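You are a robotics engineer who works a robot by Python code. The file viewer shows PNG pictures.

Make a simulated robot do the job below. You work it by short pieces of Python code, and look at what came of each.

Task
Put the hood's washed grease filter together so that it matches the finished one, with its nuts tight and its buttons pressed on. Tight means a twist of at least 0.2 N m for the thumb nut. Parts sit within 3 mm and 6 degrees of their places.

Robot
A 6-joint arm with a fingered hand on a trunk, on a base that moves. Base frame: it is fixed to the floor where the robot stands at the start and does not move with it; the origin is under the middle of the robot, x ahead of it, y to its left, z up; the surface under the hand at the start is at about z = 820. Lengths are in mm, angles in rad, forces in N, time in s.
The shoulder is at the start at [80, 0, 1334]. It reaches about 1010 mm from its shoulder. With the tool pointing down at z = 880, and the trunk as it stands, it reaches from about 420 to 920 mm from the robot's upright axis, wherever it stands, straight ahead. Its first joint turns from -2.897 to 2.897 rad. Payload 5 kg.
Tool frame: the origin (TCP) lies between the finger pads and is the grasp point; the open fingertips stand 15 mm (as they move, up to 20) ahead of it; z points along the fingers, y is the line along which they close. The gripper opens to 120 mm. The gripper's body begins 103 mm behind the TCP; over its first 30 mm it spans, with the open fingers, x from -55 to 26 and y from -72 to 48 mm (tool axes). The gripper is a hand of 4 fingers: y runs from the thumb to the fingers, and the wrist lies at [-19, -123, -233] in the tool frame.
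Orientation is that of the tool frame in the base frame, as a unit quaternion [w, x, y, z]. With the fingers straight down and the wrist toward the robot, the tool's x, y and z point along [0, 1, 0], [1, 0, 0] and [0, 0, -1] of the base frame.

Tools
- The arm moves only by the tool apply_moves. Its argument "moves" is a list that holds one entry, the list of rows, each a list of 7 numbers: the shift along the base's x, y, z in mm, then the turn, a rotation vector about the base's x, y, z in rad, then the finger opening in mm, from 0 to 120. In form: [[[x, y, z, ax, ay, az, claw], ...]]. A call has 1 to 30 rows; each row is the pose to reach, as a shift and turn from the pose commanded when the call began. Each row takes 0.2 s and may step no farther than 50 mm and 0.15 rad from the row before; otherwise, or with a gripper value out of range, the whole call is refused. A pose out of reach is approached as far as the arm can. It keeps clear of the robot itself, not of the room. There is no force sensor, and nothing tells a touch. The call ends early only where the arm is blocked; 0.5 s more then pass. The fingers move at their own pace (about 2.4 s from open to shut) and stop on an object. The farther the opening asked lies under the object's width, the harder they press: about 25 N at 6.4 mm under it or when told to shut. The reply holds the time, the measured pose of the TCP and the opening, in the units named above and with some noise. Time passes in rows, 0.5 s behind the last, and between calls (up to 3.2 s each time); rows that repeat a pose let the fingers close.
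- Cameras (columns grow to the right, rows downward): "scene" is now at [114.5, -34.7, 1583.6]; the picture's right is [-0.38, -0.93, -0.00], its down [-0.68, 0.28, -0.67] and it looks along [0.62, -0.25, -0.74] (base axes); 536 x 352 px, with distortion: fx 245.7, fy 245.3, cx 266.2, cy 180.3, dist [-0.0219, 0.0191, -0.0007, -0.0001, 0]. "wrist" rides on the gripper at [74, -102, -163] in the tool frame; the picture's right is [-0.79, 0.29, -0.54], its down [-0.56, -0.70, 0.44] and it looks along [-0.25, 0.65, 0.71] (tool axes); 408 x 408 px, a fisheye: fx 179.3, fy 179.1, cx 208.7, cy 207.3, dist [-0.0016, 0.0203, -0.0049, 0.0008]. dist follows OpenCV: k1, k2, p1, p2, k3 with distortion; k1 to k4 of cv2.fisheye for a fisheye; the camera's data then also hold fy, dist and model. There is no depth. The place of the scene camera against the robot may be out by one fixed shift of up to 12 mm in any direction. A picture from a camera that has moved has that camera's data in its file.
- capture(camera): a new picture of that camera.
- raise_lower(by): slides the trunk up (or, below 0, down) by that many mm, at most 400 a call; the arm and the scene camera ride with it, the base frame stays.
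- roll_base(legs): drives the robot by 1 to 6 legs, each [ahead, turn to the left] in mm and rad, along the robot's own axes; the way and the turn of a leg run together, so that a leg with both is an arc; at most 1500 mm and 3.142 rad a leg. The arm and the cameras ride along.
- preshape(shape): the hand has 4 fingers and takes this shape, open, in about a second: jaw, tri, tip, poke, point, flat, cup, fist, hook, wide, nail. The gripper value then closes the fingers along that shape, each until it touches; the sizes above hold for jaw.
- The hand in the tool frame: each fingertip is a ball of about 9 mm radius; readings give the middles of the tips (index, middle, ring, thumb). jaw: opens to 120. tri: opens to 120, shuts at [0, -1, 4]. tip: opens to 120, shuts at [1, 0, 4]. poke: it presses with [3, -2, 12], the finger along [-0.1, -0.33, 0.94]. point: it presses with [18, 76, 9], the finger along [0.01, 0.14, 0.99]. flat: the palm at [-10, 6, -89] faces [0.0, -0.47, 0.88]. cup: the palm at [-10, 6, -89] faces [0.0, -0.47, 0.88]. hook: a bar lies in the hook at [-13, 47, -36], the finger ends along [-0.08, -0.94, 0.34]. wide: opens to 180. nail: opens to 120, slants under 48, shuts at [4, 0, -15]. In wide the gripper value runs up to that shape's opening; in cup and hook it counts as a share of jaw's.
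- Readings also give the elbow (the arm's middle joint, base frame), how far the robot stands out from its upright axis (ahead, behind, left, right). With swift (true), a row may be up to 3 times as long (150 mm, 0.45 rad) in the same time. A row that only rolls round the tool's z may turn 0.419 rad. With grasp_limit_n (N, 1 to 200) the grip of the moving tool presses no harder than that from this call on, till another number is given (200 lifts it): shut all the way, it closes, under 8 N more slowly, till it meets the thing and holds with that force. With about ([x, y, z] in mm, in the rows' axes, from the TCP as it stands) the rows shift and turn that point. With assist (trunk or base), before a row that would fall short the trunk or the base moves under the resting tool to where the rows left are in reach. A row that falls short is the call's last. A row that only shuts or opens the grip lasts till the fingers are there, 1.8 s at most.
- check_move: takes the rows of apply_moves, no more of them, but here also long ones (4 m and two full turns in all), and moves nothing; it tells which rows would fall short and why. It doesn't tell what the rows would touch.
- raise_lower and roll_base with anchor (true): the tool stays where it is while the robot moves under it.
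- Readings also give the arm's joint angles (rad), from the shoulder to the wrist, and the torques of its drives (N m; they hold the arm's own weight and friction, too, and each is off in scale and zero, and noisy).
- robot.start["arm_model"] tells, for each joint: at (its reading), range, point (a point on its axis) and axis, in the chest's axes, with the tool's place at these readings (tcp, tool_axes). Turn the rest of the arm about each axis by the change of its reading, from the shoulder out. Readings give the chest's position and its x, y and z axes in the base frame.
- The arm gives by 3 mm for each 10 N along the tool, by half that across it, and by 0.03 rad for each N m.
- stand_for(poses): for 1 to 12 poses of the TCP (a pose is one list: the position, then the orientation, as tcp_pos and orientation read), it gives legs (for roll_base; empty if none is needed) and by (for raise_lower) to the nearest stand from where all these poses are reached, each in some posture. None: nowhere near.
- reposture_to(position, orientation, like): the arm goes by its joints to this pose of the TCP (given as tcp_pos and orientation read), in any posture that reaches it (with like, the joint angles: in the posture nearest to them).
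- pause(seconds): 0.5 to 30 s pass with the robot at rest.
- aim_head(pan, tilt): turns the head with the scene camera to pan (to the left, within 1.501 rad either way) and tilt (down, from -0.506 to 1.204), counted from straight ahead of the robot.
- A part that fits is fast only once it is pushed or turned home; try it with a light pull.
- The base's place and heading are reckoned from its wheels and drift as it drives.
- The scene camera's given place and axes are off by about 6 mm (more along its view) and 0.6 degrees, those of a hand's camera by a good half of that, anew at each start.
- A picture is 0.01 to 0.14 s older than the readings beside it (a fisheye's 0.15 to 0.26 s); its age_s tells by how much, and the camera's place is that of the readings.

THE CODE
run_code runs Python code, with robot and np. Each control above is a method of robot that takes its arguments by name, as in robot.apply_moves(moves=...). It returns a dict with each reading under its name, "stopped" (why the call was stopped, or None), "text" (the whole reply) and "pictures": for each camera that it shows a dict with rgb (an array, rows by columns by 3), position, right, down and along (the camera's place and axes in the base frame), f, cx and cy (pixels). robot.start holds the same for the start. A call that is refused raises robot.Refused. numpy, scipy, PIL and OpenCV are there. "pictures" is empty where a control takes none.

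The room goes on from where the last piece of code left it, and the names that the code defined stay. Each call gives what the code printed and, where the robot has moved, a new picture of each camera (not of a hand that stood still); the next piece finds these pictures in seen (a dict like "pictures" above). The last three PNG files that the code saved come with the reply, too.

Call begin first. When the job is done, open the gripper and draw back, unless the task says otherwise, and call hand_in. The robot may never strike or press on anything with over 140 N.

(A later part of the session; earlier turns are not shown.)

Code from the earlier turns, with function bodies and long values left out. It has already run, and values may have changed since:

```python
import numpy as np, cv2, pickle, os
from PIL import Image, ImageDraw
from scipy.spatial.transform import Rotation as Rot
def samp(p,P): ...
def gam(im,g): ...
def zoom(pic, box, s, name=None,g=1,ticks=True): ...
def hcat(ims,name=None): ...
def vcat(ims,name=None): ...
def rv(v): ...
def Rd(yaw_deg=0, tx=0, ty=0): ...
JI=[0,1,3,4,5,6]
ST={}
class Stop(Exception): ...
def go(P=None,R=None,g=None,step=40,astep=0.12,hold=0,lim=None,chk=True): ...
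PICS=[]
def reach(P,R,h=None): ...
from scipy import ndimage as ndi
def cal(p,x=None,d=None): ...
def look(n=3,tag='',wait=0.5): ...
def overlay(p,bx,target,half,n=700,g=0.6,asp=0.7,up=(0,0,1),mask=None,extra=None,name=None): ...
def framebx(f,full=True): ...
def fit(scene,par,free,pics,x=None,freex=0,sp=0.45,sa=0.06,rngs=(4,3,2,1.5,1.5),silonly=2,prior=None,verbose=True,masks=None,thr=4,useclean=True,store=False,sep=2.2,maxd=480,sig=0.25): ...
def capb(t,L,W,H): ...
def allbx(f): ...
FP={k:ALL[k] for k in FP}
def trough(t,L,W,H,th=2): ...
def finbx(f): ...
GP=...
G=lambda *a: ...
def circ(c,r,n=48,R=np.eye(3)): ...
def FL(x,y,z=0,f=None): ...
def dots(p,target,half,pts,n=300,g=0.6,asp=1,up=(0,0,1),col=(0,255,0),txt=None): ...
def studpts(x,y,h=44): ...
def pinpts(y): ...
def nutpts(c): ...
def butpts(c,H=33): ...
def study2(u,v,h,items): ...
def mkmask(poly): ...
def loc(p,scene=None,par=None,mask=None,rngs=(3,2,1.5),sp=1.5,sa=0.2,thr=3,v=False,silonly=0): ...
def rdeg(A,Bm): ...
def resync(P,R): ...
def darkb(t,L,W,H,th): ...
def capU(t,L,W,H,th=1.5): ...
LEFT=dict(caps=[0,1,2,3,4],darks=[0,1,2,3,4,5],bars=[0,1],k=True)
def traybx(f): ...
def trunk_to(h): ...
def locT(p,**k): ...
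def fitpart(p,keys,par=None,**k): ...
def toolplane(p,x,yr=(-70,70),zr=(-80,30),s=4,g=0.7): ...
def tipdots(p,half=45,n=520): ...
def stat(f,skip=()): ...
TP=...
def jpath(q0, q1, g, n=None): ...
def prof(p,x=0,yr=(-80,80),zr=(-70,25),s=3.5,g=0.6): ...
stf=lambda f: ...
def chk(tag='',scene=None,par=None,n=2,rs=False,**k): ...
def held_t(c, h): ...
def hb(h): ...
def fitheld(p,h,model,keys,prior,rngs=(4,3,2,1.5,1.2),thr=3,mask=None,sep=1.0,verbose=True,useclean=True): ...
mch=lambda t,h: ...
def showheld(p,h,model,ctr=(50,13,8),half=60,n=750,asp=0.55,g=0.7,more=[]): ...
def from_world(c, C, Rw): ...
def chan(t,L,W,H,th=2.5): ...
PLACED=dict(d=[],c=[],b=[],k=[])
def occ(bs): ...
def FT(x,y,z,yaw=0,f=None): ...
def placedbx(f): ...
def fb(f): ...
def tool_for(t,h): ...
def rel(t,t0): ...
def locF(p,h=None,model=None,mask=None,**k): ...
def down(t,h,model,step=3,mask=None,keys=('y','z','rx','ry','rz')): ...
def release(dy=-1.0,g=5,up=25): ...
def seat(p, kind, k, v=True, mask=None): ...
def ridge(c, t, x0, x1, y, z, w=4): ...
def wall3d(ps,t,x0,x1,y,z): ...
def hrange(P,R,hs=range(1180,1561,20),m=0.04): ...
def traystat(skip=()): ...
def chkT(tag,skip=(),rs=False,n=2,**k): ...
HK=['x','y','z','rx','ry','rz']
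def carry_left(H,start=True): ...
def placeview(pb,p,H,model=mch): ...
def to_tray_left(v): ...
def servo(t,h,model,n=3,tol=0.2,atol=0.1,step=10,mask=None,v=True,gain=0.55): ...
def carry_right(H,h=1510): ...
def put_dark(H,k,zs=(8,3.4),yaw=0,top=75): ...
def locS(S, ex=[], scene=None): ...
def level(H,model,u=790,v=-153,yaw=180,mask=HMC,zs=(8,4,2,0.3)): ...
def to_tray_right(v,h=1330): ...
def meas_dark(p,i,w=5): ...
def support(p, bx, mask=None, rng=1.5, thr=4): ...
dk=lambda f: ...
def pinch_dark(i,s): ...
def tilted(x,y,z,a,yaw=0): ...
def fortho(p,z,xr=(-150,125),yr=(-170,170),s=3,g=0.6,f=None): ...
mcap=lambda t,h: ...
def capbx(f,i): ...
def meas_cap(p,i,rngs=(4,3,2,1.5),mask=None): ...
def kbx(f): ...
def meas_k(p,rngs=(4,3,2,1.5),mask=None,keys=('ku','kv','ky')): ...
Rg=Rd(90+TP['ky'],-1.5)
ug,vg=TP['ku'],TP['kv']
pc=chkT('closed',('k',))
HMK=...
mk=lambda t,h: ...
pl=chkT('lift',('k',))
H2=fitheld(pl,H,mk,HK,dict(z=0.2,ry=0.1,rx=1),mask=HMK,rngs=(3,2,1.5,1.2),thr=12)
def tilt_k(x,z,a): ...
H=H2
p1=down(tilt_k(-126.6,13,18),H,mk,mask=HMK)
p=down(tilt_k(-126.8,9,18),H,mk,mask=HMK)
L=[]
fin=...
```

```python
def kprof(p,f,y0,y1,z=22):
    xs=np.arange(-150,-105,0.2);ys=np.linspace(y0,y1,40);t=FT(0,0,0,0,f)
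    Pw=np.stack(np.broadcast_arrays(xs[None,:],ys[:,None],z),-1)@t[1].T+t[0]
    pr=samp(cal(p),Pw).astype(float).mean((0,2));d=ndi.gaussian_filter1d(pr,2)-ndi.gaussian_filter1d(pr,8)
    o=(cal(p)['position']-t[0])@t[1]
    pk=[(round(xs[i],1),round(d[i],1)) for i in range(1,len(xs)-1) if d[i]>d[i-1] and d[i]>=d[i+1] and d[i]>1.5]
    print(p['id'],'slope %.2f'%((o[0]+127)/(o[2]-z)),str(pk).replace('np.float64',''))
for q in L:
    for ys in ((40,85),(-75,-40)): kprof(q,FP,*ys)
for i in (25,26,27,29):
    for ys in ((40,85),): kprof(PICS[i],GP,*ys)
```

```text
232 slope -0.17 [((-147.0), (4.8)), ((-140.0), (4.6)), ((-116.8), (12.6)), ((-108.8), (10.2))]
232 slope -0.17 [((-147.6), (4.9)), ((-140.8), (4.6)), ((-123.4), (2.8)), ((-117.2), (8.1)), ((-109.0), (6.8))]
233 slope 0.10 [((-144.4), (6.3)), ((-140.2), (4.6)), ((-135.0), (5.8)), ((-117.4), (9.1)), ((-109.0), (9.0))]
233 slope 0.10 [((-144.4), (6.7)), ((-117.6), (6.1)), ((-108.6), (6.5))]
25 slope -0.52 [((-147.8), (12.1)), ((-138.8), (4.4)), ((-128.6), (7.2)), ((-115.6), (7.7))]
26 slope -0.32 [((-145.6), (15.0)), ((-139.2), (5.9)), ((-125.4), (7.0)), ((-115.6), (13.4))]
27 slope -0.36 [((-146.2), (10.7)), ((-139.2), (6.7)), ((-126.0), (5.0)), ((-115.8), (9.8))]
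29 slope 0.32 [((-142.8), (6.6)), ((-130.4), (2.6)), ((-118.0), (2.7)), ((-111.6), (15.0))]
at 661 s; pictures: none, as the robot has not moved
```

```python
HMP=mkmask([(270,152),(240,166),(215,184),(200,203),(196,216),(200,232),(186,252),(184,268),(193,277),(215,287),(236,290),(250,285),(298,258),(325,310),(365,340),(408,300),(408,200),(380,203),(345,178)])
TP.update(cH=13.8,cW=30,cL=205.8)
def pick_cap(i,push=True,zg=842.2):
    sk=(f'c{i}',f'c{i+1}')
    u,v=TP[f'cu{i}'],TP[f'cv{i}']
    go((u+15,v+70,895),Rd(90),g=35,step=30); p=chkT('view',(f'c{i}',),rs=True)
    if meas_cap(p,i)<0.6: raise Stop('cap not there')
    u,v=TP[f'cu{i}'],TP[f'cv{i}'];Rg=Rd(90+TP[f'cy{i}'],-1.5)
    d=3.5 if push else 0
    go((u,v+d,880),Rg,step=20); go((u,v+d,864),Rg,step=8); p=chkT('864',(f'c{i}',),rs=True)
    if support(p,capbx(TP,i))<0.6: raise Stop('cap not there')
    if push:
        go((u,v+d,850),Rg,step=5); go((u,v+d+13,850),Rg,step=3); go((u,v+d+9,850.5),Rg,step=3); p=chkT('pushed',sk)
        TP[f'cv{i}']+=12
        if meas_cap(p,i,(5,4,3,2,1.5),HMP)<0.6: raise Stop('push')
        v=TP[f'cv{i}'];Rg=Rd(90+TP[f'cy{i}'],-1.5)
    go((u,v,850),Rg,step=5); go((u,v,845),Rg,step=3); p=chkT('845',sk); dz=cal(p)['P'][2]-845
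    go((u,v,zg-min(dz,0.5)),Rg,step=2); p=chkT('low',sk)
    if cal(p)['P'][2]>zg+1.2: raise Stop('not down')
    go(g=0,lim=12,hold=3); pc=chkT('closed',sk)
    h=from_world(cal(pc),(u,v,826.6),rv([0,0,np.radians(180+TP[f'cy{i}'])])); h.update(L=205.8,W=30,H=13.8)
    h=fitheld(pc,h,mk,HK,dict(z=0.2,ry=0.1,rx=0.5),mask=HMP,rngs=(3,2,1.5,1.2),thr=8)
    go(ST['cP']+[0,0,10],step=3); go(ST['cP']+[0,0,55],step=12); pl=look(n=3)
    h2=fitheld(pl,h,mk,HK,dict(z=0.2,ry=0.1,rx=1),mask=HMP,rngs=(3,2,1.5,1.2),thr=8)
    hcat([showheld(pc,h,mk,ctr=(55,0,10),half=70,asp=0.5),showheld(pl,h2,mk,ctr=(55,0,10),half=70,asp=0.5)],'a.png')
    if support(pl,mk(held_t(cal(pl),h2),h2),HMP)<0.5: raise Stop('not held')
    LEFT['caps'].remove(i); return h2,pc,pl
go(FL(-60,40,120),Rd(-20),g=35); go((840,50,935),Rd(40))
H,pc,pl=pick_cap(0)
```

```text
view 234 at [829.53 195.95 894.66] vis-cmd [ 1.52 -0.39 -0.34] [ 0.09  0.33 -0.18] tq [19.19  8.24] gap 34.7
cap 0 [813.12, 126.36, -0.29] support 0.98
864 235 at [813.01 129.75 864.69] vis-cmd [-0.11 -0.11  0.69] [-0.1  -0.12  0.1 ] tq [17.92  8.25] gap 34.7
pushed 236 at [812.5  138.85 849.85] vis-cmd [-0.62 -0.01 -0.65] [ 0.04 -0.16  0.11] tq [18.76  7.37] gap 34.9
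cap 0 [812.37, 139.81, -1.59] support 0.93
845 237 at [812.23 140.32 844.66] vis-cmd [-0.89  0.51 -0.34] [ 0.04 -0.13  0.42] tq [18.   7.8] gap 34.9
low 238 at [812.22 140.33 842.36] vis-cmd [-0.91  0.51 -0.17] [-0.   -0.09  0.41] tq [18.01  7.68] gap 35.5
closed 239 at [812.23 140.36 842.04] vis-cmd [-0.89  0.55 -0.5 ] [ 0.05 -0.12  0.4 ] tq [18.08  7.58] gap 26.8
x=0.01(0.18) y=-0.40(0.19) z=15.43(0.19) rx=1.14(0.37) ry=0.13(0.10) rz=1.58(0.11)
239 78 0.11 [ 0. -0.  0. -0. -0.  0.]
D rms [0. 0. 0. 0. 0. 0.] med 0.10925895364054432
x=-0.12(0.18) y=0.10(0.22) z=15.47(0.19) rx=0.61(0.54) ry=0.15(0.10) rz=0.78(0.14)
240 72 0.08 [-0. -0.  0. -0. -0. -0.]
D rms [0. 0. 0. 0. 0. 0.] med 0.08400816623249123
at 682 s; pictures: scene, wrist, a.png
```

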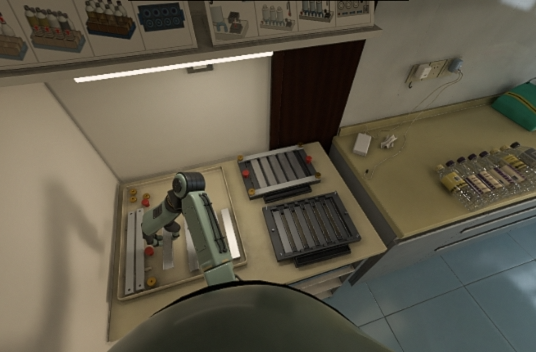

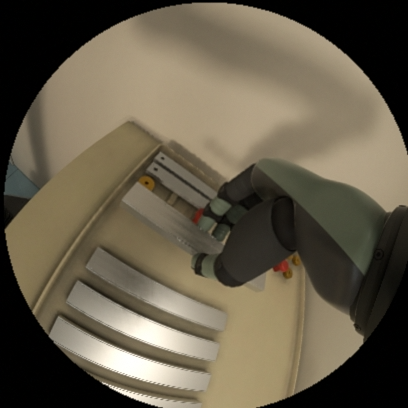

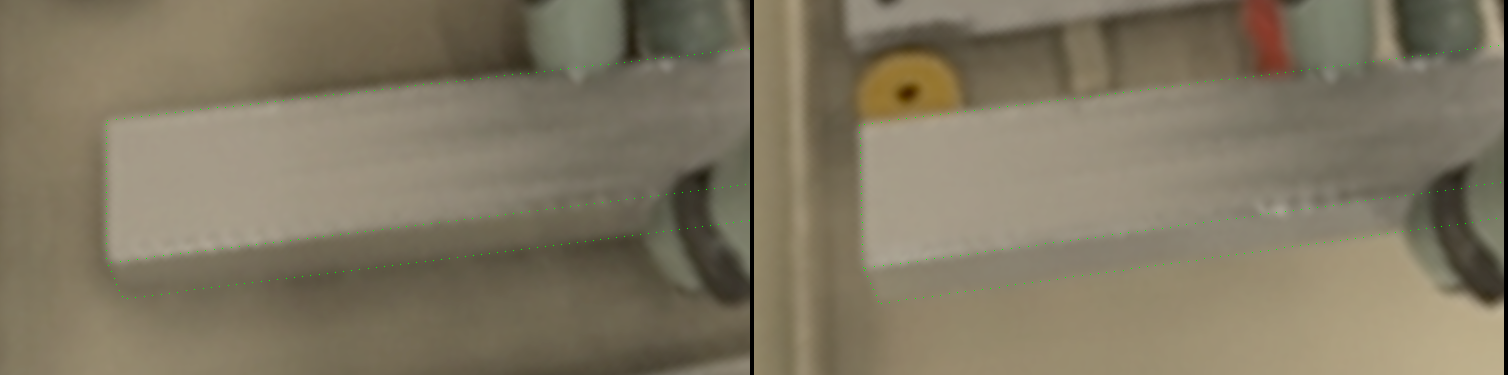

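```python
def carry_cap(H,k):
    y=88-44*k
    go((840,60,925),Rd(60,-1.5),step=30); go((830,-120,930),Rd(-10,-1.5),step=30)
    go(*tool_for(FT(0,y+25,80),H),step=30); go(*tool_for(FT(0,y+25,52),H),step=15); pb=look(n=4)
    H=fitheld(pb,H,mk,HK,dict(z=0.2,ry=0.1,rx=1),mask=HMP,rngs=(3,2,1.5,1.2),thr=6)
    if support(pb,mk(held_t(cal(pb),H),H),HMP)<0.5: raise Stop('not held')
    return H,pb
def put_cap(H,k,zs=(19,14,11.3)):
    y=88-44*k
    p=servo(FT(0,y,40),H,mk,n=1,mask=HMP,step=15)
    p=servo(FT(0,y,26),H,mk,n=4,tol=0.4,atol=0.2,mask=HMP,step=5)
    for z in zs:
        p=down(FT(0,y,z),H,mk,mask=HMP); h2=fitheld(p,H,mk,HK,dict(z=0.1,ry=0.1,rx=1),mask=HMP,rngs=(2,1.5,1.2),verbose=False,thr=6)
        print('  in-hand change',{a:round(float(h2[a]-H[a]),2) for a in HK})
        if held_t(cal(p),H)[0][2]-FP['z0']-z>1.3 or abs(h2['rz']-H['rz'])>1.2: print('blocked'); break
    return p
def capview(pb,p,H):
    vcat([hcat([showheld(pb,H,mk,ctr=(55,0,10),half=70,asp=0.4),showheld(pb,H,mk,ctr=(-85,0,10),half=40,asp=0.4)]),hcat([showheld(p,H,mk,ctr=(80,0,10),half=45,more=fb(FP),g=0.55,asp=0.5),showheld(p,H,mk,ctr=(-90,0,10),half=45,more=fb(FP),g=0.55,asp=0.5)])],'a.png')
H,pb=carry_cap(H,4); p=put_cap(H,4); capview(pb,p,H)
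```

```text
x=-0.34(0.23) y=-0.30(0.20) z=15.54(0.18) rx=-0.47(0.49) ry=0.17(0.10) rz=1.64(0.10)
241 92 0.15 [ 0. -0.  0.  0.  0.  0.]
D rms [0. 0. 0. 0. 0. 0.] med 0.1488974638076921
servo 242 [ 0.54  0.84 -0.31] [-0.28 -0.16  0.28]
servo 243 [ 0.4   1.11 -0.75] [ 0.09 -0.21 -0.02]
servo 244 [ 0.18 -0.09 -0.18] [ 0.1  -0.18 -0.03]
down 245 [0.04 0.28 0.22] [ 0.1  -0.28 -0.07] [ 0.88 18.33  8.95 -1.02  0.63 -0.07] 25.0
  in-hand change {'x': 0.77, 'y': 0.27, 'z': 0.01, 'rx': -1.44, 'ry': 0.01, 'rz': 0.1}
down 246 [ 0.24  0.02 -0.38] [ 0.18 -0.25 -0.07] [ 0.8  18.62  8.5  -1.11  0.75 -0.07] 25.0
  in-hand change {'x': 0.59, 'y': -0.16, 'z': 0.02, 'rx': -0.88, 'ry': 0.03, 'rz': -0.36}
down 247 [0.23 0.18 0.26] [ 0.12 -0.27 -0.12] [ 0.89 18.22  8.78 -1.15  0.76 -0.11] 25.1
  in-hand change {'x': 0.24, 'y': -0.14, 'z': 0.0, 'rx': -0.82, 'ry': 0.01, 'rz': -0.59}
at 698 s; pictures: scene, wrist, a.png
```

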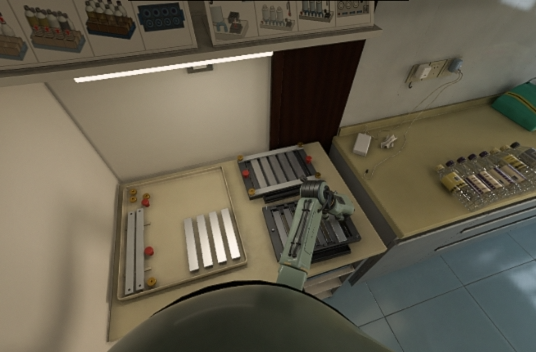

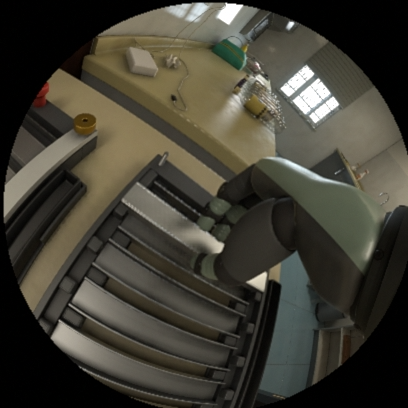

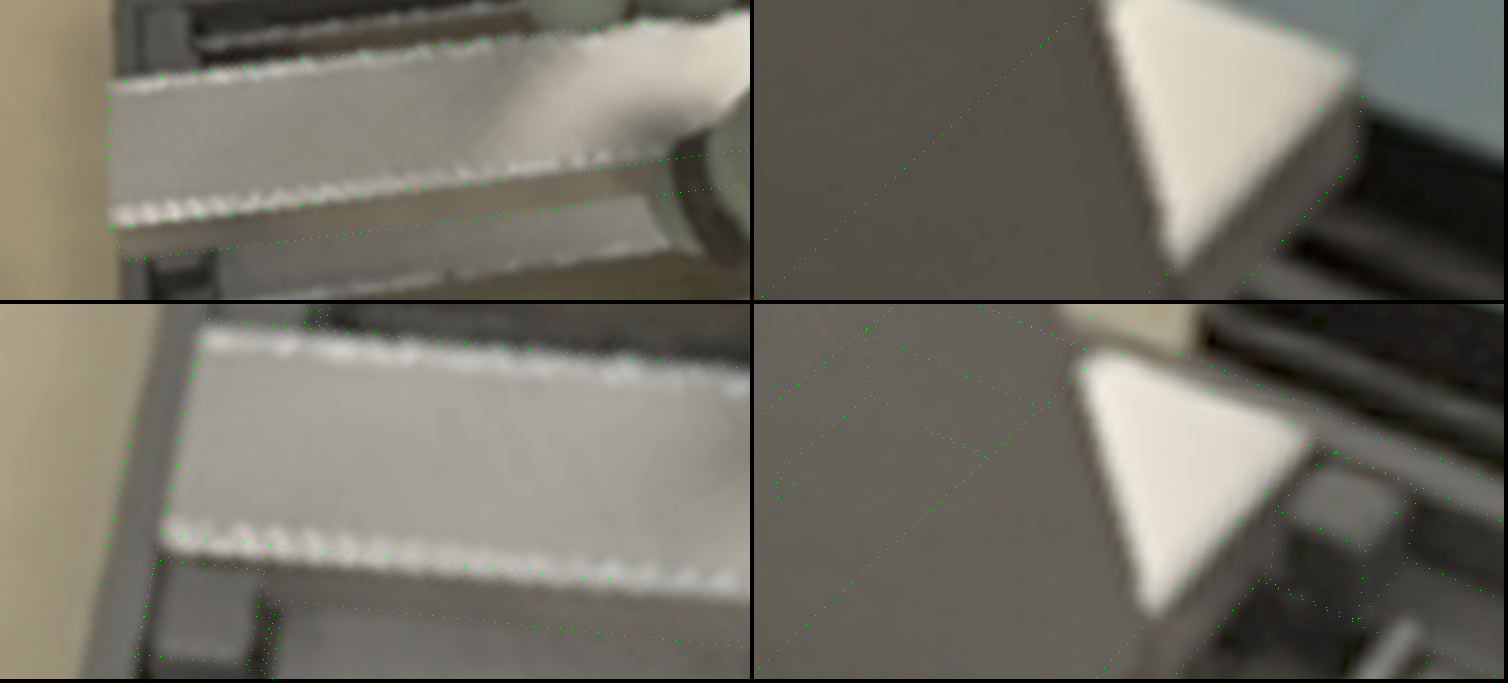

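```python
def release_cap(k,g=33):
    go(g=g,hold=2); go(ST['cP']+[0,0,8],step=3); go(ST['cP']+[0,0,55],step=15,g=36); PLACED['c'].append(k)
    y=88-44*k
    go(FL(0,y-45,115),Rd(-93)); a=look(); go(FL(30,y-60,115),Rd(-15,-8)); b=look()
    return a,b,seat([a,b],'c',k)
go(ST['cP']+[0,0,-0.8]); a,b,bx=release_cap(4)
hcat([fortho(q,24.2,xr=(-120,120),yr=(-170,60),s=2) for q in (a,b)],'b.png')
go((830,-100,935),Rd(10)); go((840,50,930),Rd(60))
H,pc,pl=pick_cap(1)
```

```text
c 4 {'px': 0.39, 'py': -1.65, 'pz': 0.36, 'pyaw': 0.75, 'prx': -5.03, 'pry': -0.52}
view 250 at [826.72 148.94 894.78] vis-cmd [ 0.01  0.38 -0.22] [-0.08 -0.44  0.12] tq [19.56  7.55] gap 33.5
cap 1 [811.69, 78.65, -0.3] support 0.97
864 251 at [812.04  81.95 864.72] vis-cmd [ 0.35 -0.2   0.72] [-0.15  0.12 -0.05] tq [18.1   7.62] gap 33.5
pushed 252 at [810.42  90.81 850.37] vis-cmd [-1.26 -0.33 -0.13] [ 0.01  0.08 -0.02] tq [17.44  7.71] gap 33.6
cap 1 [811.44, 89.98, -0.86] support 0.94
845 253 at [810.32  89.91 845.34] vis-cmd [-1.36 -0.06  0.34] [0.02 0.09 0.04] tq [18.04  7.76] gap 33.6
low 254 at [810.44  89.86 842.32] vis-cmd [-1.25 -0.12  0.46] [-0.08  0.1   0.04] tq [15.84  6.9 ] gap 33.7
closed 255 at [810.43  89.41 842.26] vis-cmd [-1.26 -0.56  0.41] [-0.14  0.09  0.05] tq [16.31  6.19] gap 22.9
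x=-0.99(0.17) y=-1.30(0.19) z=15.66(0.18) rx=0.55(0.39) ry=-0.07(0.10) rz=-0.52(0.12)
255 90 0.18 [ 0.  0. -0. -0. -0. -0.]
D rms [0. 0. 0. 0. 0. 0.] med 0.1819280772459121
x=-0.92(0.17) y=-0.96(0.24) z=15.66(0.19) rx=0.14(0.61) ry=-0.07(0.10) rz=-0.49(0.13)
256 62 0.09 [ 0. -0. -0. -0. -0. -0.]
D rms [0. 0. 0. 0. 0. 0.] med 0.08585065515541423
at 729 s; pictures: scene, wrist, b.png, a.png
```

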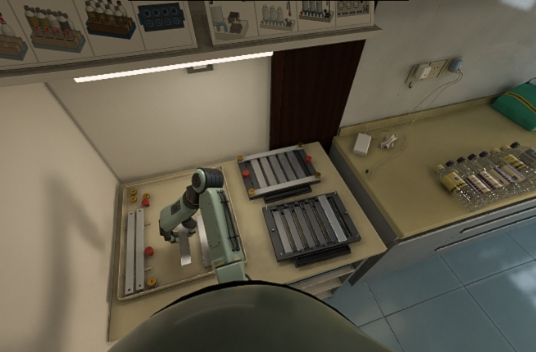

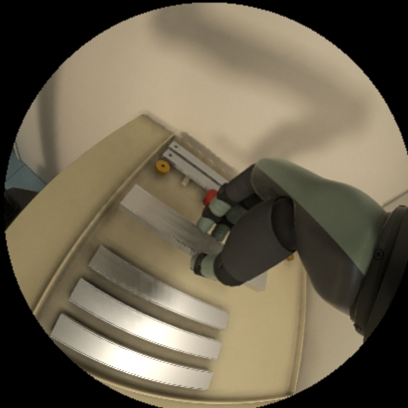

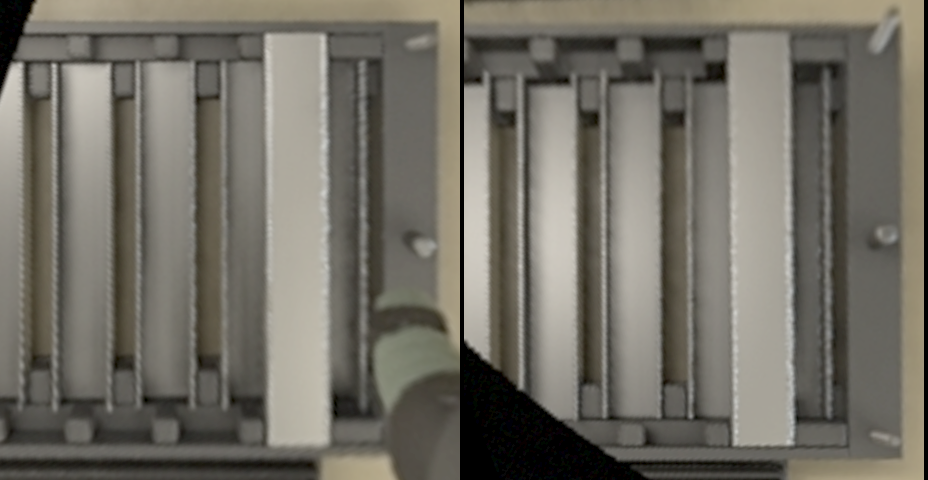

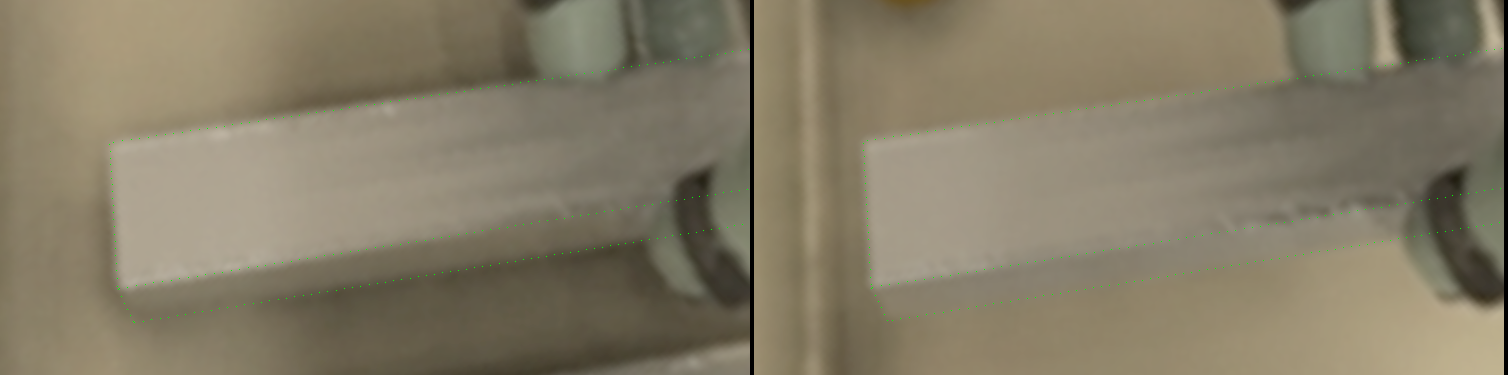

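```python
print(pc['tips'][[0,1,3]].tolist())
H,pb=carry_cap(H,2); p=put_cap(H,2,zs=(19,14,10.8)); capview(pb,p,H)
```

```text
[[10.9, 21.0, 5.0], [-11.8, 20.9, 5.3], [-0.7, -22.6, 3.5]]
x=-1.84(0.18) y=-1.04(0.20) z=15.59(0.19) rx=0.79(0.49) ry=-0.10(0.10) rz=-1.37(0.10)
257 90 0.13 [ 0. -0. -0. -0. -0. -0.]
D rms [0. 0. 0. 0. 0. 0.] med 0.12837171188255148
servo 258 [-1.29 -0.3  -0.39] [-0.27 -0.12 -0.08]
servo 259 [-0.04 -0.71 -0.27] [-0.24 -0.15 -0.04]
servo 260 [-0.09  0.19 -0.77] [ 0.19  0.06 -0.05]
down 261 [-0.11  0.04  0.1 ] [ 0.17  0.11 -0.04] [ 0.55 16.58  8.85 -1.24  0.5  -0.05] 22.8
  in-hand change {'x': 1.12, 'y': -0.04, 'z': -0.0, 'rx': -0.34, 'ry': 0.02, 'rz': 0.31}
down 262 [-0.14 -0.11 -0.16] [ 0.19  0.05 -0.05] [ 0.   16.1   8.95 -1.31  0.56 -0.02] 22.8
  in-hand change {'x': 1.25, 'y': -0.02, 'z': 0.01, 'rx': -0.5, 'ry': 0.02, 'rz': 0.58}
down 263 [0.05 0.38 0.36] [ 0.14 -0.   -0.05] [-0.11 15.33  7.6  -0.91  0.29 -0.06] 22.8
  in-hand change {'x': 0.96, 'y': 0.09, 'z': 0.0, 'rx': -0.95, 'ry': 0.0, 'rz': 0.08}
at 745 s; pictures: scene, wrist, a.png
```

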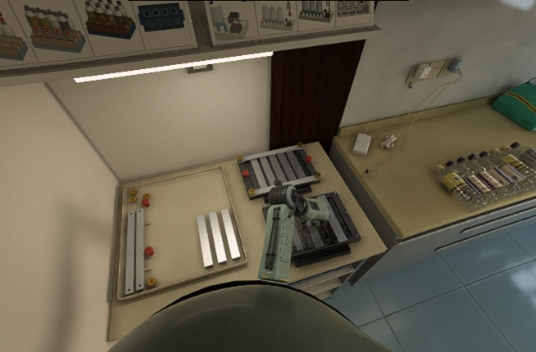

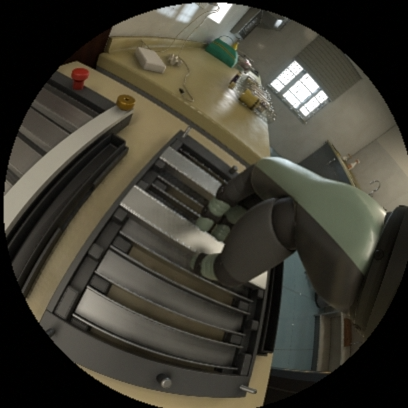

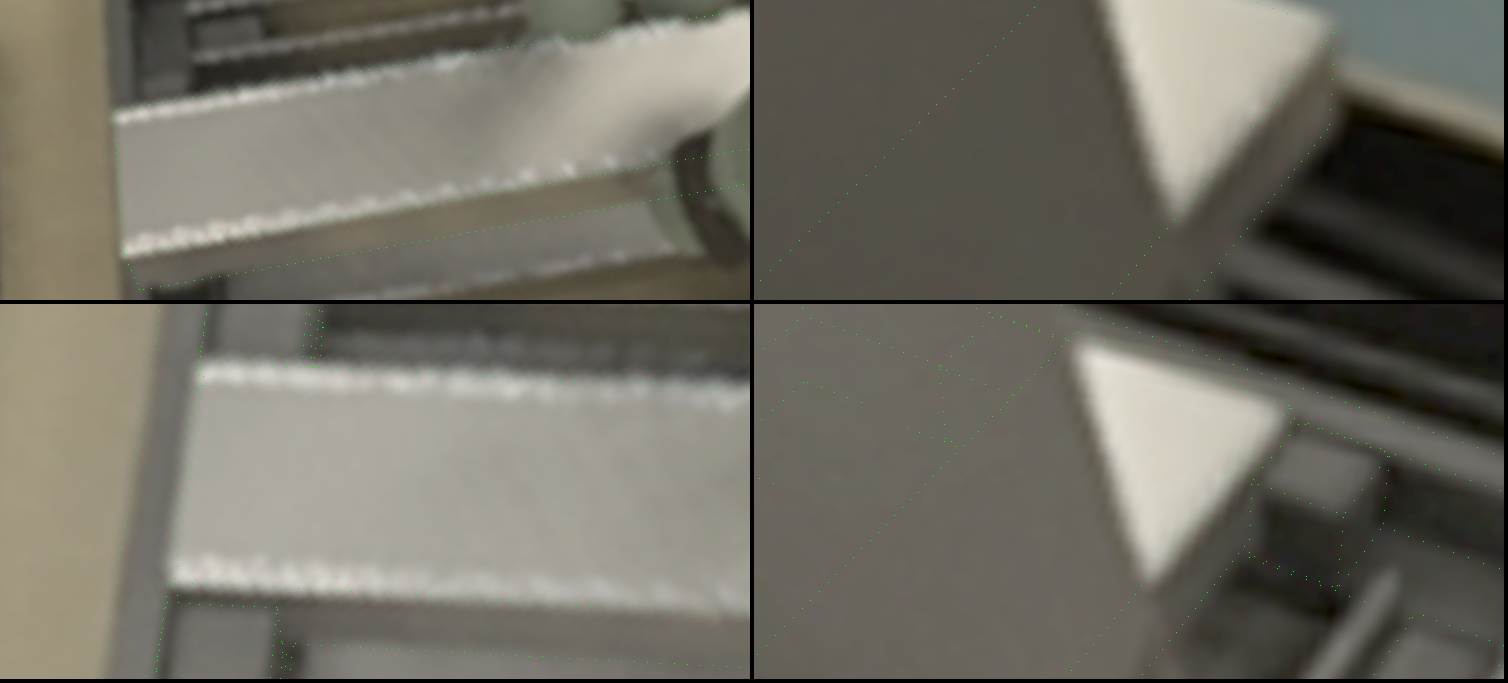

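```python
a,b,bx=release_cap(2)
hcat([fortho(q,24.2,xr=(-120,120),yr=(-170,60),s=1.6) for q in (a,b)],'b.png')
go((830,-100,935),Rd(10)); go((840,30,925),Rd(60))
H,pc,pl=pick_cap(2); print(pc['tips'][[0,1,3]].tolist())
H,pb=carry_cap(H,0); p=put_cap(H,0,zs=(19,14,10.8)); capview(pb,p,H)
```

```text
c 2 {'px': 0.86, 'py': -1.58, 'pz': -0.29, 'pyaw': 0.06, 'prx': -8.75, 'pry': -0.36}
view 266 at [827.01 100.5  895.67] vis-cmd [ 0.63 -0.21  0.67] [-0.34 -0.13  0.05] tq [18.87  7.16] gap 33.2
cap 2 [811.24, 30.12, -0.27] support 0.98
864 267 at [810.85  34.37 863.48] vis-cmd [-0.39  0.75 -0.52] [0.19 0.14 0.03] tq [17.5   7.59] gap 33.2
pushed 268 at [810.51  42.62 849.9 ] vis-cmd [-0.73 -0.   -0.6 ] [-0.   -0.21 -0.01] tq [17.72  7.41] gap 33.2
cap 2 [810.6, 42.64, 0.35] support 0.91
845 269 at [811.54  42.38 845.07] vis-cmd [ 0.29 -0.26  0.07] [ 0.01 -0.21 -0.16] tq [17.52  7.79] gap 33.2
low 270 at [811.65  42.41 842.98] vis-cmd [ 0.41 -0.23  0.85] [-0.04 -0.26 -0.16] tq [16.83  6.86] gap 33.7
closed 271 at [811.38  42.36 842.81] vis-cmd [ 0.14 -0.28  0.68] [-0.02 -0.22 -0.13] tq [17.56  7.58] gap 24.8
x=0.78(0.19) y=-1.11(0.18) z=16.16(0.19) rx=0.89(0.38) ry=0.21(0.10) rz=-0.73(0.11)
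271 93 0.19 [ 0.  0. -0. -0.  0. -0.]
D rms [0. 0. 0. 0. 0. 0.] med 0.1921379961095714
x=0.39(0.18) y=-1.25(0.24) z=16.16(0.20) rx=1.33(0.63) ry=0.20(0.10) rz=-1.34(0.14)
272 57 0.14 [-0.  0.  0.  0.  0. -0.]
D rms [0. 0. 0. 0. 0. 0.] med 0.14139924323067998
[[10.9, 20.2, 4.7], [-12.2, 20.8, 3.6], [0.1, -22.7, 2.6]]
x=0.77(0.17) y=-1.28(0.19) z=16.13(0.18) rx=-0.71(0.47) ry=0.18(0.10) rz=-0.02(0.10)
273 105 0.14 [-0. -0. -0.  0. -0.  0.]
D rms [0. 0. 0. 0. 0. 0.] med 0.13804820564635895
servo 274 [-0.03 -0.32 -0.83] [-0.28  0.13 -0.39]
servo 275 [ 0.02  0.45 -0.58] [0.18 0.07 0.09]
servo 276 [-0.12 -0.64  0.34] [0.19 0.04 0.1 ]
servo 277 [ 0.23  0.29 -0.12] [0.16 0.09 0.07]
down 278 [-0.03  0.29  0.15] [0.19 0.03 0.03] [ 0.68 14.16  8.4  -1.34  0.26 -0.02] 25.1
  in-hand change {'x': 0.49, 'y': 0.81, 'z': -0.0, 'rx': -0.75, 'ry': 0.0, 'rz': -0.35}
down 279 [-0.93  0.34  0.01] [0.2  0.05 0.01] [ 0.3  14.72  8.43 -1.22  0.26 -0.09] 25.1
  in-hand change {'x': 0.17, 'y': 0.37, 'z': -0.02, 'rx': 0.07, 'ry': -0.02, 'rz': -0.29}
down 280 [-0.73  0.07  0.07] [0.21 0.05 0.03] [ 0.65 14.13  8.68 -1.18  0.26 -0.05] 25.1
  in-hand change {'x': 0.2, 'y': 0.42, 'z': -0.01, 'rx': -0.07, 'ry': -0.03, 'rz': -0.38}
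at 790 s; pictures: scene, wrist, b.png, a.png
```

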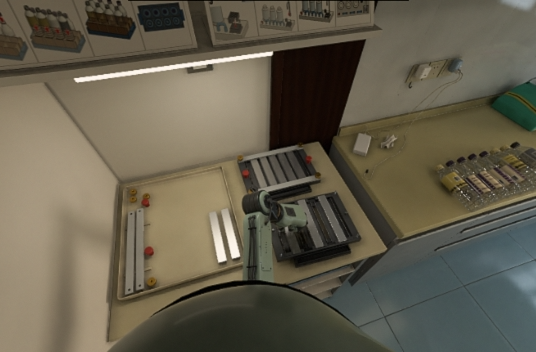

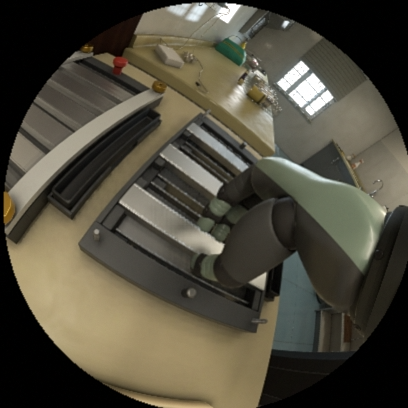

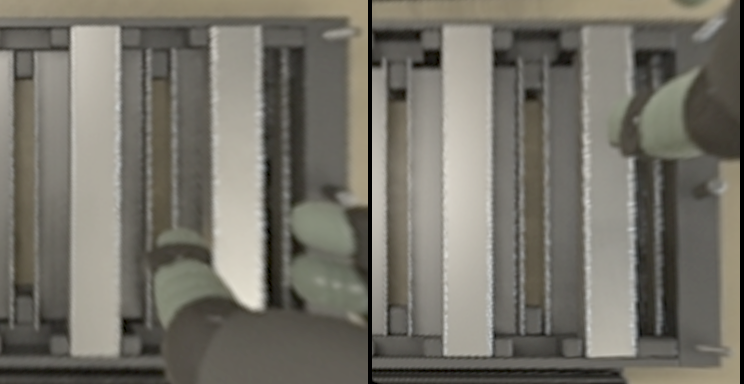

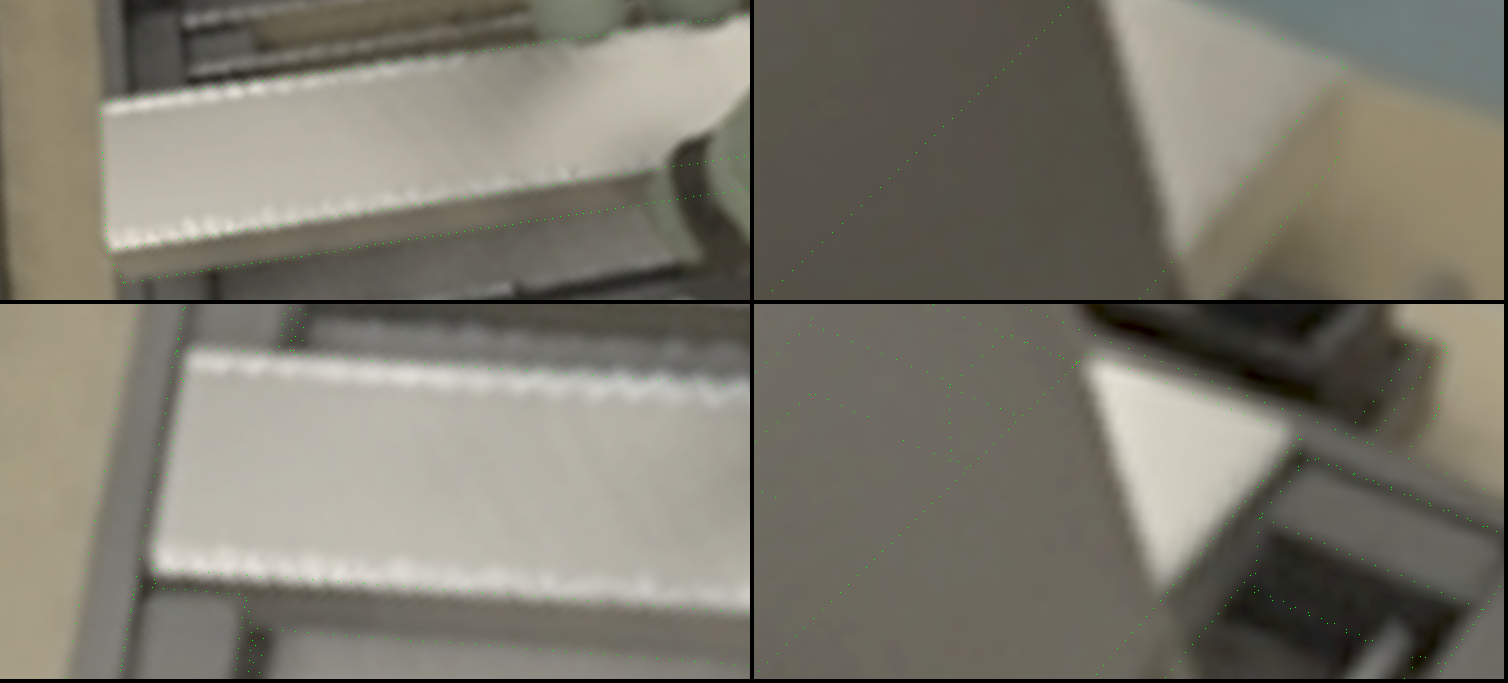

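```python
go(ST['cP']+[0,0,-0.5]); a,b,bx=release_cap(0)
go((830,-100,930),Rd(10)); go((840,0,915),Rd(60))
H,pc,pl=pick_cap(3,zg=842.8); print(pc['tips'][[0,1,3]].tolist())
H,pb=carry_cap(H,3); p=put_cap(H,3,zs=(21.5,19.5)); capview(pb,p,H)
```

```text
c 0 {'px': -0.52, 'py': -0.02, 'pz': 0.09, 'pyaw': 0.25, 'prx': -1.01, 'pry': -0.19}
view 283 at [825.58  52.42 896.02] vis-cmd [-0.43 -0.27  1.02] [-0.17  0.07  0.15] tq [18.17  7.27] gap 35.8
cap 3 [810.99, -17.5, -0.31] support 0.99
864 284 at [811.25 -14.45 863.31] vis-cmd [ 0.26 -0.46 -0.69] [ 0.22 -0.26 -0.04] tq [17.64  7.22] gap 35.8
pushed 285 at [811.27  -4.55 849.94] vis-cmd [ 0.28  0.45 -0.56] [ 0.35  0.36 -0.21] tq [17.93  7.55] gap 35.6
cap 3 [811.3, -5.82, 0.03] support 0.9
845 286 at [810.72  -5.12 845.13] vis-cmd [-0.26  0.7   0.13] [ 0.27  0.35 -0.53] tq [17.92  7.53] gap 35.6
low 287 at [811.73  -4.75 843.17] vis-cmd [0.75 1.07 0.49] [ 0.31  0.38 -0.5 ] tq [17.6   7.44] gap 35.6
closed 288 at [811.75  -4.82 843.07] vis-cmd [0.76 1.   0.4 ] [ 0.3   0.39 -0.52] tq [18.08  7.59] gap 26.7
x=0.02(0.20) y=-0.41(0.18) z=16.42(0.19) rx=1.44(0.38) ry=-0.39(0.10) rz=-0.88(0.12)
288 85 0.16 [-0. -0. -0. -0.  0. -0.]
D rms [0. 0. 0. 0. 0. 0.] med 0.15760230765321193
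x=0.06(0.20) y=-0.47(0.22) z=16.46(0.19) rx=1.69(0.62) ry=-0.38(0.10) rz=-0.84(0.12)
289 62 0.15 [ 0. -0.  0.  0. -0. -0.]
D rms [0. 0. 0. 0. 0. 0.] med 0.1545140826663961
[[11.9, 20.9, 6.2], [-11.9, 21.6, 3.7], [-0.3, -23.4, 3.2]]
x=-0.88(0.19) y=-1.28(0.18) z=16.35(0.18) rx=1.23(0.48) ry=-0.39(0.10) rz=-2.13(0.09)
290 109 0.17 [ 0. -0. -0.  0. -0. -0.]
D rms [0. 0. 0. 0. 0. 0.] med 0.17250255232703748
servo 291 [ 0.04  0.97 -0.04] [ 0.12 -0.59 -0.24]
servo 292 [0.6  0.49 0.02] [ 0.04 -0.24 -0.28]
servo 293 [-0.21  0.33 -0.07] [-0.14  0.09  0.09]
down 294 [-0.93  0.15 -0.05] [-0.11  0.11  0.09] [ 0.71 17.51  8.93 -1.26  0.52 -0.05] 24.3
  in-hand change {'x': 0.95, 'y': 0.58, 'z': -0.0, 'rx': -1.08, 'ry': 0.03, 'rz': 1.08}
down 295 [ 0.05 -0.17 -0.24] [-0.12  0.12  0.1 ] [ 0.55 17.38  8.76 -1.26  0.67 -0.02] 24.3
  in-hand change {'x': 1.1, 'y': 0.68, 'z': -0.0, 'rx': -0.51, 'ry': 0.01, 'rz': 1.01}
at 834 s; pictures: scene, wrist, a.png
```

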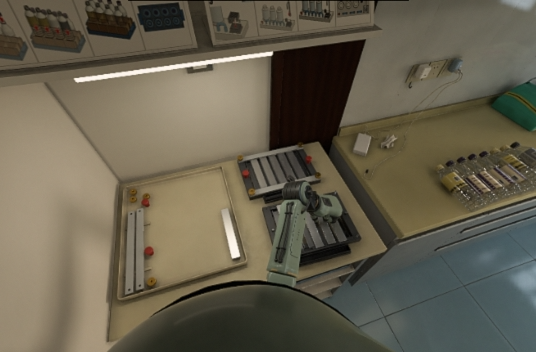

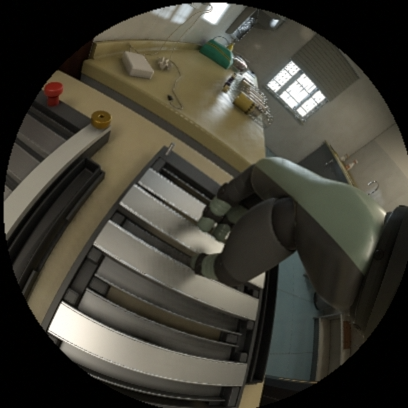

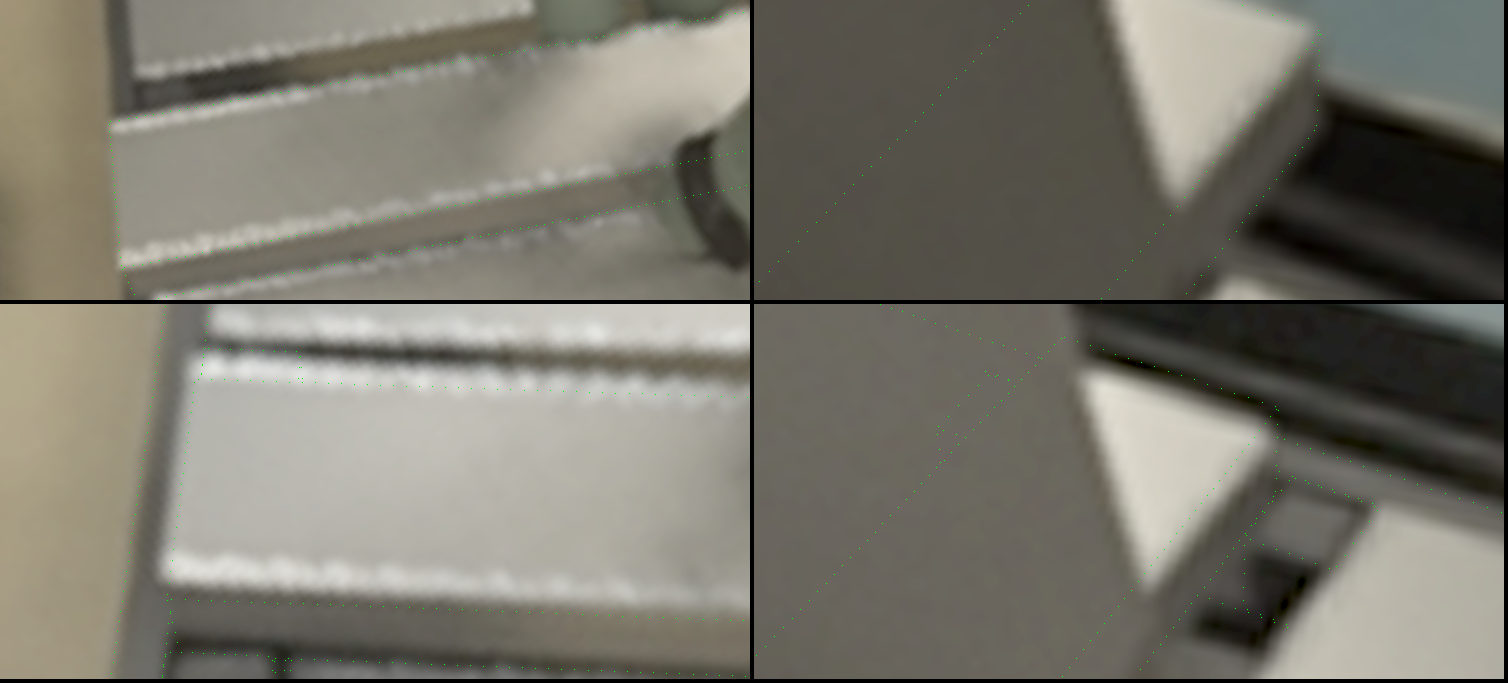

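```python
for i in range(290,296):
    q=PICS[i]; h2=fitheld(q,H,mk,HK,dict(z=0.1,ry=0.1,rx=1),mask=HMP,rngs=(3,2,1.5,1.2),verbose=False,thr=6)
    e,a=rel(held_t(cal(q),h2),FT(0,-44,0))
    print(i,{k:round(float(h2[k]),2) for k in HK},e,a,q['tips'][[0,1,3]].ravel())
hcat([zoom(PICS[i],(110,175,190,235),6,g=0.7,ticks=False) for i in (290,293,295)],'a.png');
```

```text
290 {'x': -0.89, 'y': -1.26, 'z': 16.32, 'rx': 1.08, 'ry': -0.4, 'rz': -2.13} [-1.29 26.31 52.44] [-0.65 -0.2   1.16] [ 11.9  20.9   6.2 -11.   20.6   3.5  -0.8 -23.2   4.4]
291 {'x': -0.94, 'y': -1.15, 'z': 16.35, 'rx': 0.76, 'ry': -0.44, 'rz': -2.11} [-0.02  0.84 39.96] [-0.35 -0.54 -0.27] [ 11.9  20.9   6.2 -11.   20.6   3.5  -0.8 -23.2   4.4]
292 {'x': -0.04, 'y': -1.21, 'z': 16.34, 'rx': 1.55, 'ry': -0.41, 'rz': -1.19} [ 1.44  0.39 26.04] [ 0.37 -0.24 -1.22] [ 11.9  20.9   6.2 -11.   20.6   3.5  -0.1 -23.2   2.9]
293 {'x': 0.12, 'y': -0.99, 'z': 16.37, 'rx': 1.32, 'ry': -0.37, 'rz': -1.05} [ 0.78  0.   25.92] [-0.04  0.05 -0.99] [ 11.9  20.9   6.2 -12.3  21.6   4.3   0.2 -22.8   3.7]
294 {'x': 0.07, 'y': -0.7, 'z': 16.35, 'rx': 0.15, 'ry': -0.36, 'rz': -1.05} [ 0.   -0.47 21.47] [-1.18  0.08 -0.99] [ 11.9  20.9   6.2 -12.3  21.6   4.3   0.2 -22.8   3.7]
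295 {'x': 0.2, 'y': -0.65, 'z': 16.33, 'rx': 0.25, 'ry': -0.37, 'rz': -0.92} [ 1.11 -0.83 19.3 ] [-1.09  0.1  -1.12] [ 11.9  20.9   6.2 -11.6  21.8   4.9   0.2 -22.8   3.7]
at 834 s; pictures: a.png
```

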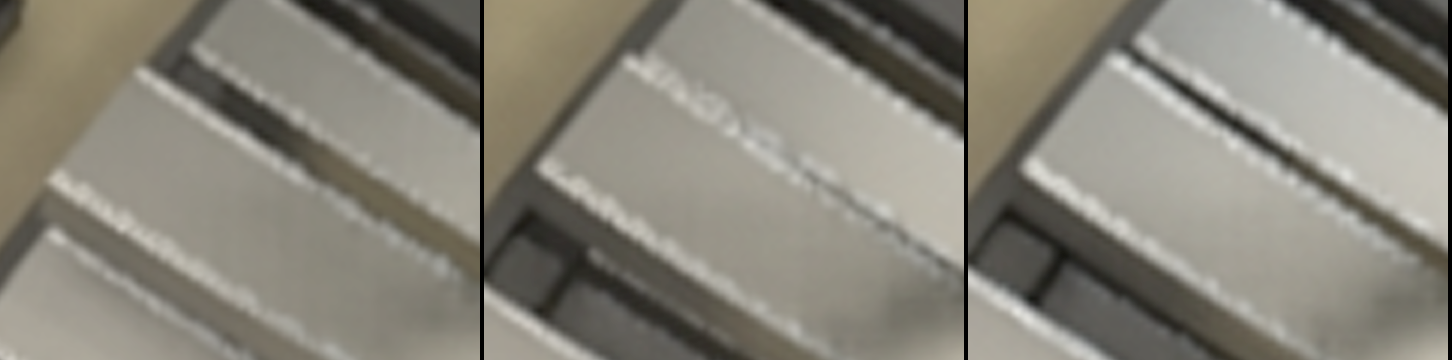

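```python
def servo2(t,h,model,mask,n=5,tol=0.4,atol=0.2,step=5,gain=0.55,pri=dict(z=0.05,ry=0.05,rx=0.7),thr=6,keys=HK):
    for i in range(n):
        go(*tool_for(t,h),step=step); p=look(n=3); P,R=locF(p,h,model,mask)
        h=fitheld(p,h,model,keys,pri,mask=mask,rngs=(3,2,1.5,1.2),verbose=False,thr=thr)
        e,a=rel(held_t(cal(p),h),t); print('servo',p['id'],e,a,{k:round(float(h[k]),2) for k in ('x','y','rx','rz')})
        if np.abs(e[:2]).max()<tol and abs(e[2])<3*tol and abs(a[2])<atol: break
        dP=P-ST['cP'];w=Rot.from_matrix(R@ST['cR'].T).as_rotvec()
        dP=np.where(np.abs(dP)>0.9,dP-np.sign(dP)*0.9*(1-gain),dP*gain)
        resync(ST['cP']+dP,rv(w*gain)@ST['cR'])
    return h,p
go(ST['cP']+[0,0,4.5],step=3)
H,p=servo2(FT(0,-44,24),h2,mk,HMP)
for z in (21,19):
    p=down(FT(0,-44,z),H,mk,mask=HMP); h2=fitheld(p,H,mk,HK,dict(z=0.05,ry=0.05,rx=1),mask=HMP,rngs=(2,1.5,1.2),verbose=False,thr=6)
    print(rel(held_t(cal(p),h2),FT(0,-44,0)))
hcat([showheld(p,H,mk,ctr=(80,0,10),half=45,more=fb(FP),g=0.55,asp=0.5),showheld(p,H,mk,ctr=(-90,0,10),half=45,more=fb(FP),g=0.55,asp=0.5)],'a.png');
```

```text
servo 296 [0.26 0.18 0.07] [-0.52 -0.2   0.11] {'x': -0.01, 'y': -0.63, 'rx': -0.06, 'rz': -1.17}
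down 297 [ 0.18 -0.1  -0.36] [-0.46 -0.14  0.11] [ 0.69 17.64  8.43 -1.19  0.66 -0.06] 24.3
(array([ 0.2 , -0.3 , 20.63]), array([-0.91, -0.14,  0.04]))
down 298 [ 0.22 -0.41 -0.09] [-0.44 -0.17  0.1 ] [ 1.01 17.74  8.96 -1.21  0.6  -0.04] 25.2
(array([-0.11, -0.58, 18.92]), array([-0.63, -0.16,  0.75]))
at 838 s; pictures: scene, wrist, a.png
```

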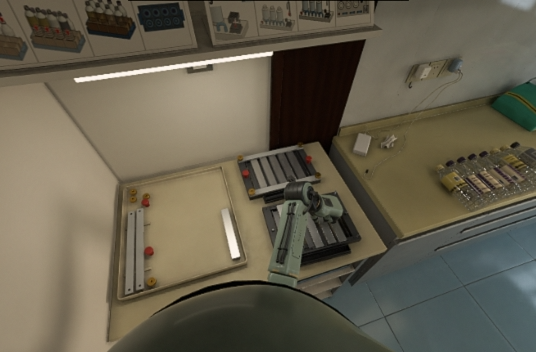

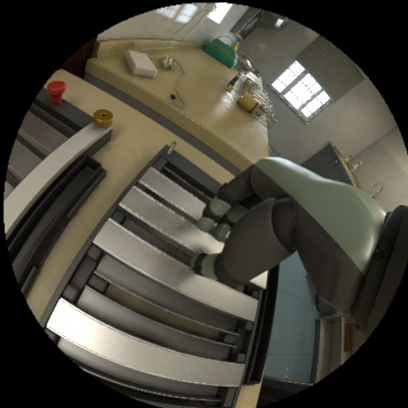

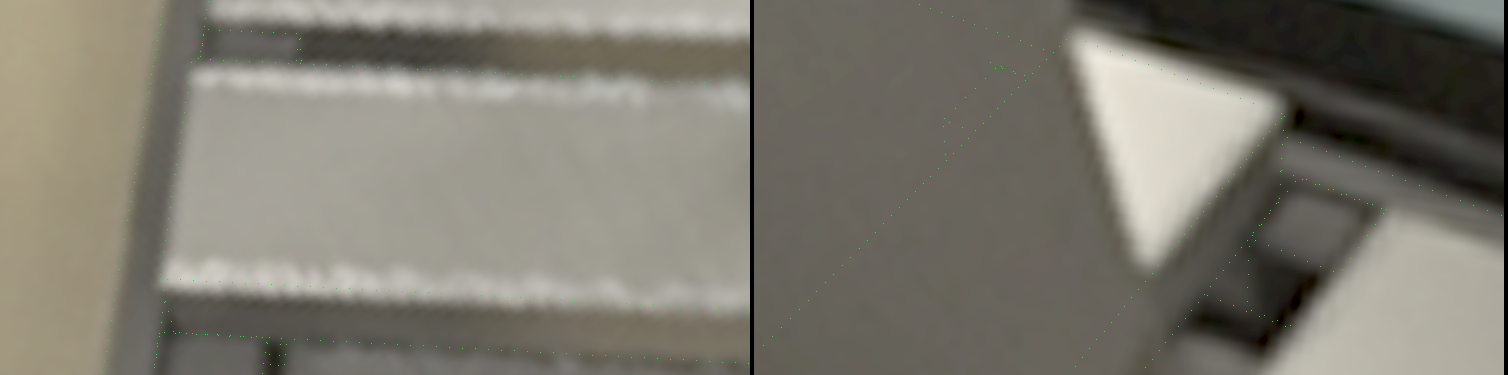

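```python
def ends(p,h,model,mask):
    # how far each end's top edges lie from the in-hand model, as (x, y) shifts in the tool frame at the model's height
    out=[]
    for sg in (1,-1):
        c=cal(p);t=held_t(c,h);o=np.array([sg*h['L']/2,0,h['H']])
        X,Y=np.meshgrid(np.arange(-14,8,0.25)*sg,np.arange(-22,22,0.25),indexing='ij')
        Pw=(np.stack([X,Y,0*X],-1)+o)@t[1].T+t[0]
        out.append(gam(samp(c,Pw),0.8).copy()); im=out[-1]; im[56,::4]=(0,255,0); im[::4,88-int(h['W']*2)]=(0,255,0); im[::4,88+int(h['W']*2)]=(0,255,0)
    return cv2.resize(vcat(out),None,fx=1.5,fy=1.5)
L=[PICS[i] for i in (296,297,298)]
go(ST['cP']+FT(0,0,0)[1]@[0.8,0.8,0],step=2); p=look(n=3); locF(p,H,mk,HMP); L.append(p); print(rel(held_t(cal(p),H),FT(0,-44,0)),ST['tq'][JI])
hcat([ends(q,H,mk,HMP) for q in L],'a.png');
```

```text
(array([ 0.48,  0.47, 18.71]), array([-0.04,  0.01,  0.1 ])) [ 0.39 16.97  8.51 -1.02  0.38 -0.1 ]
at 839 s; pictures: scene, wrist, a.png
```

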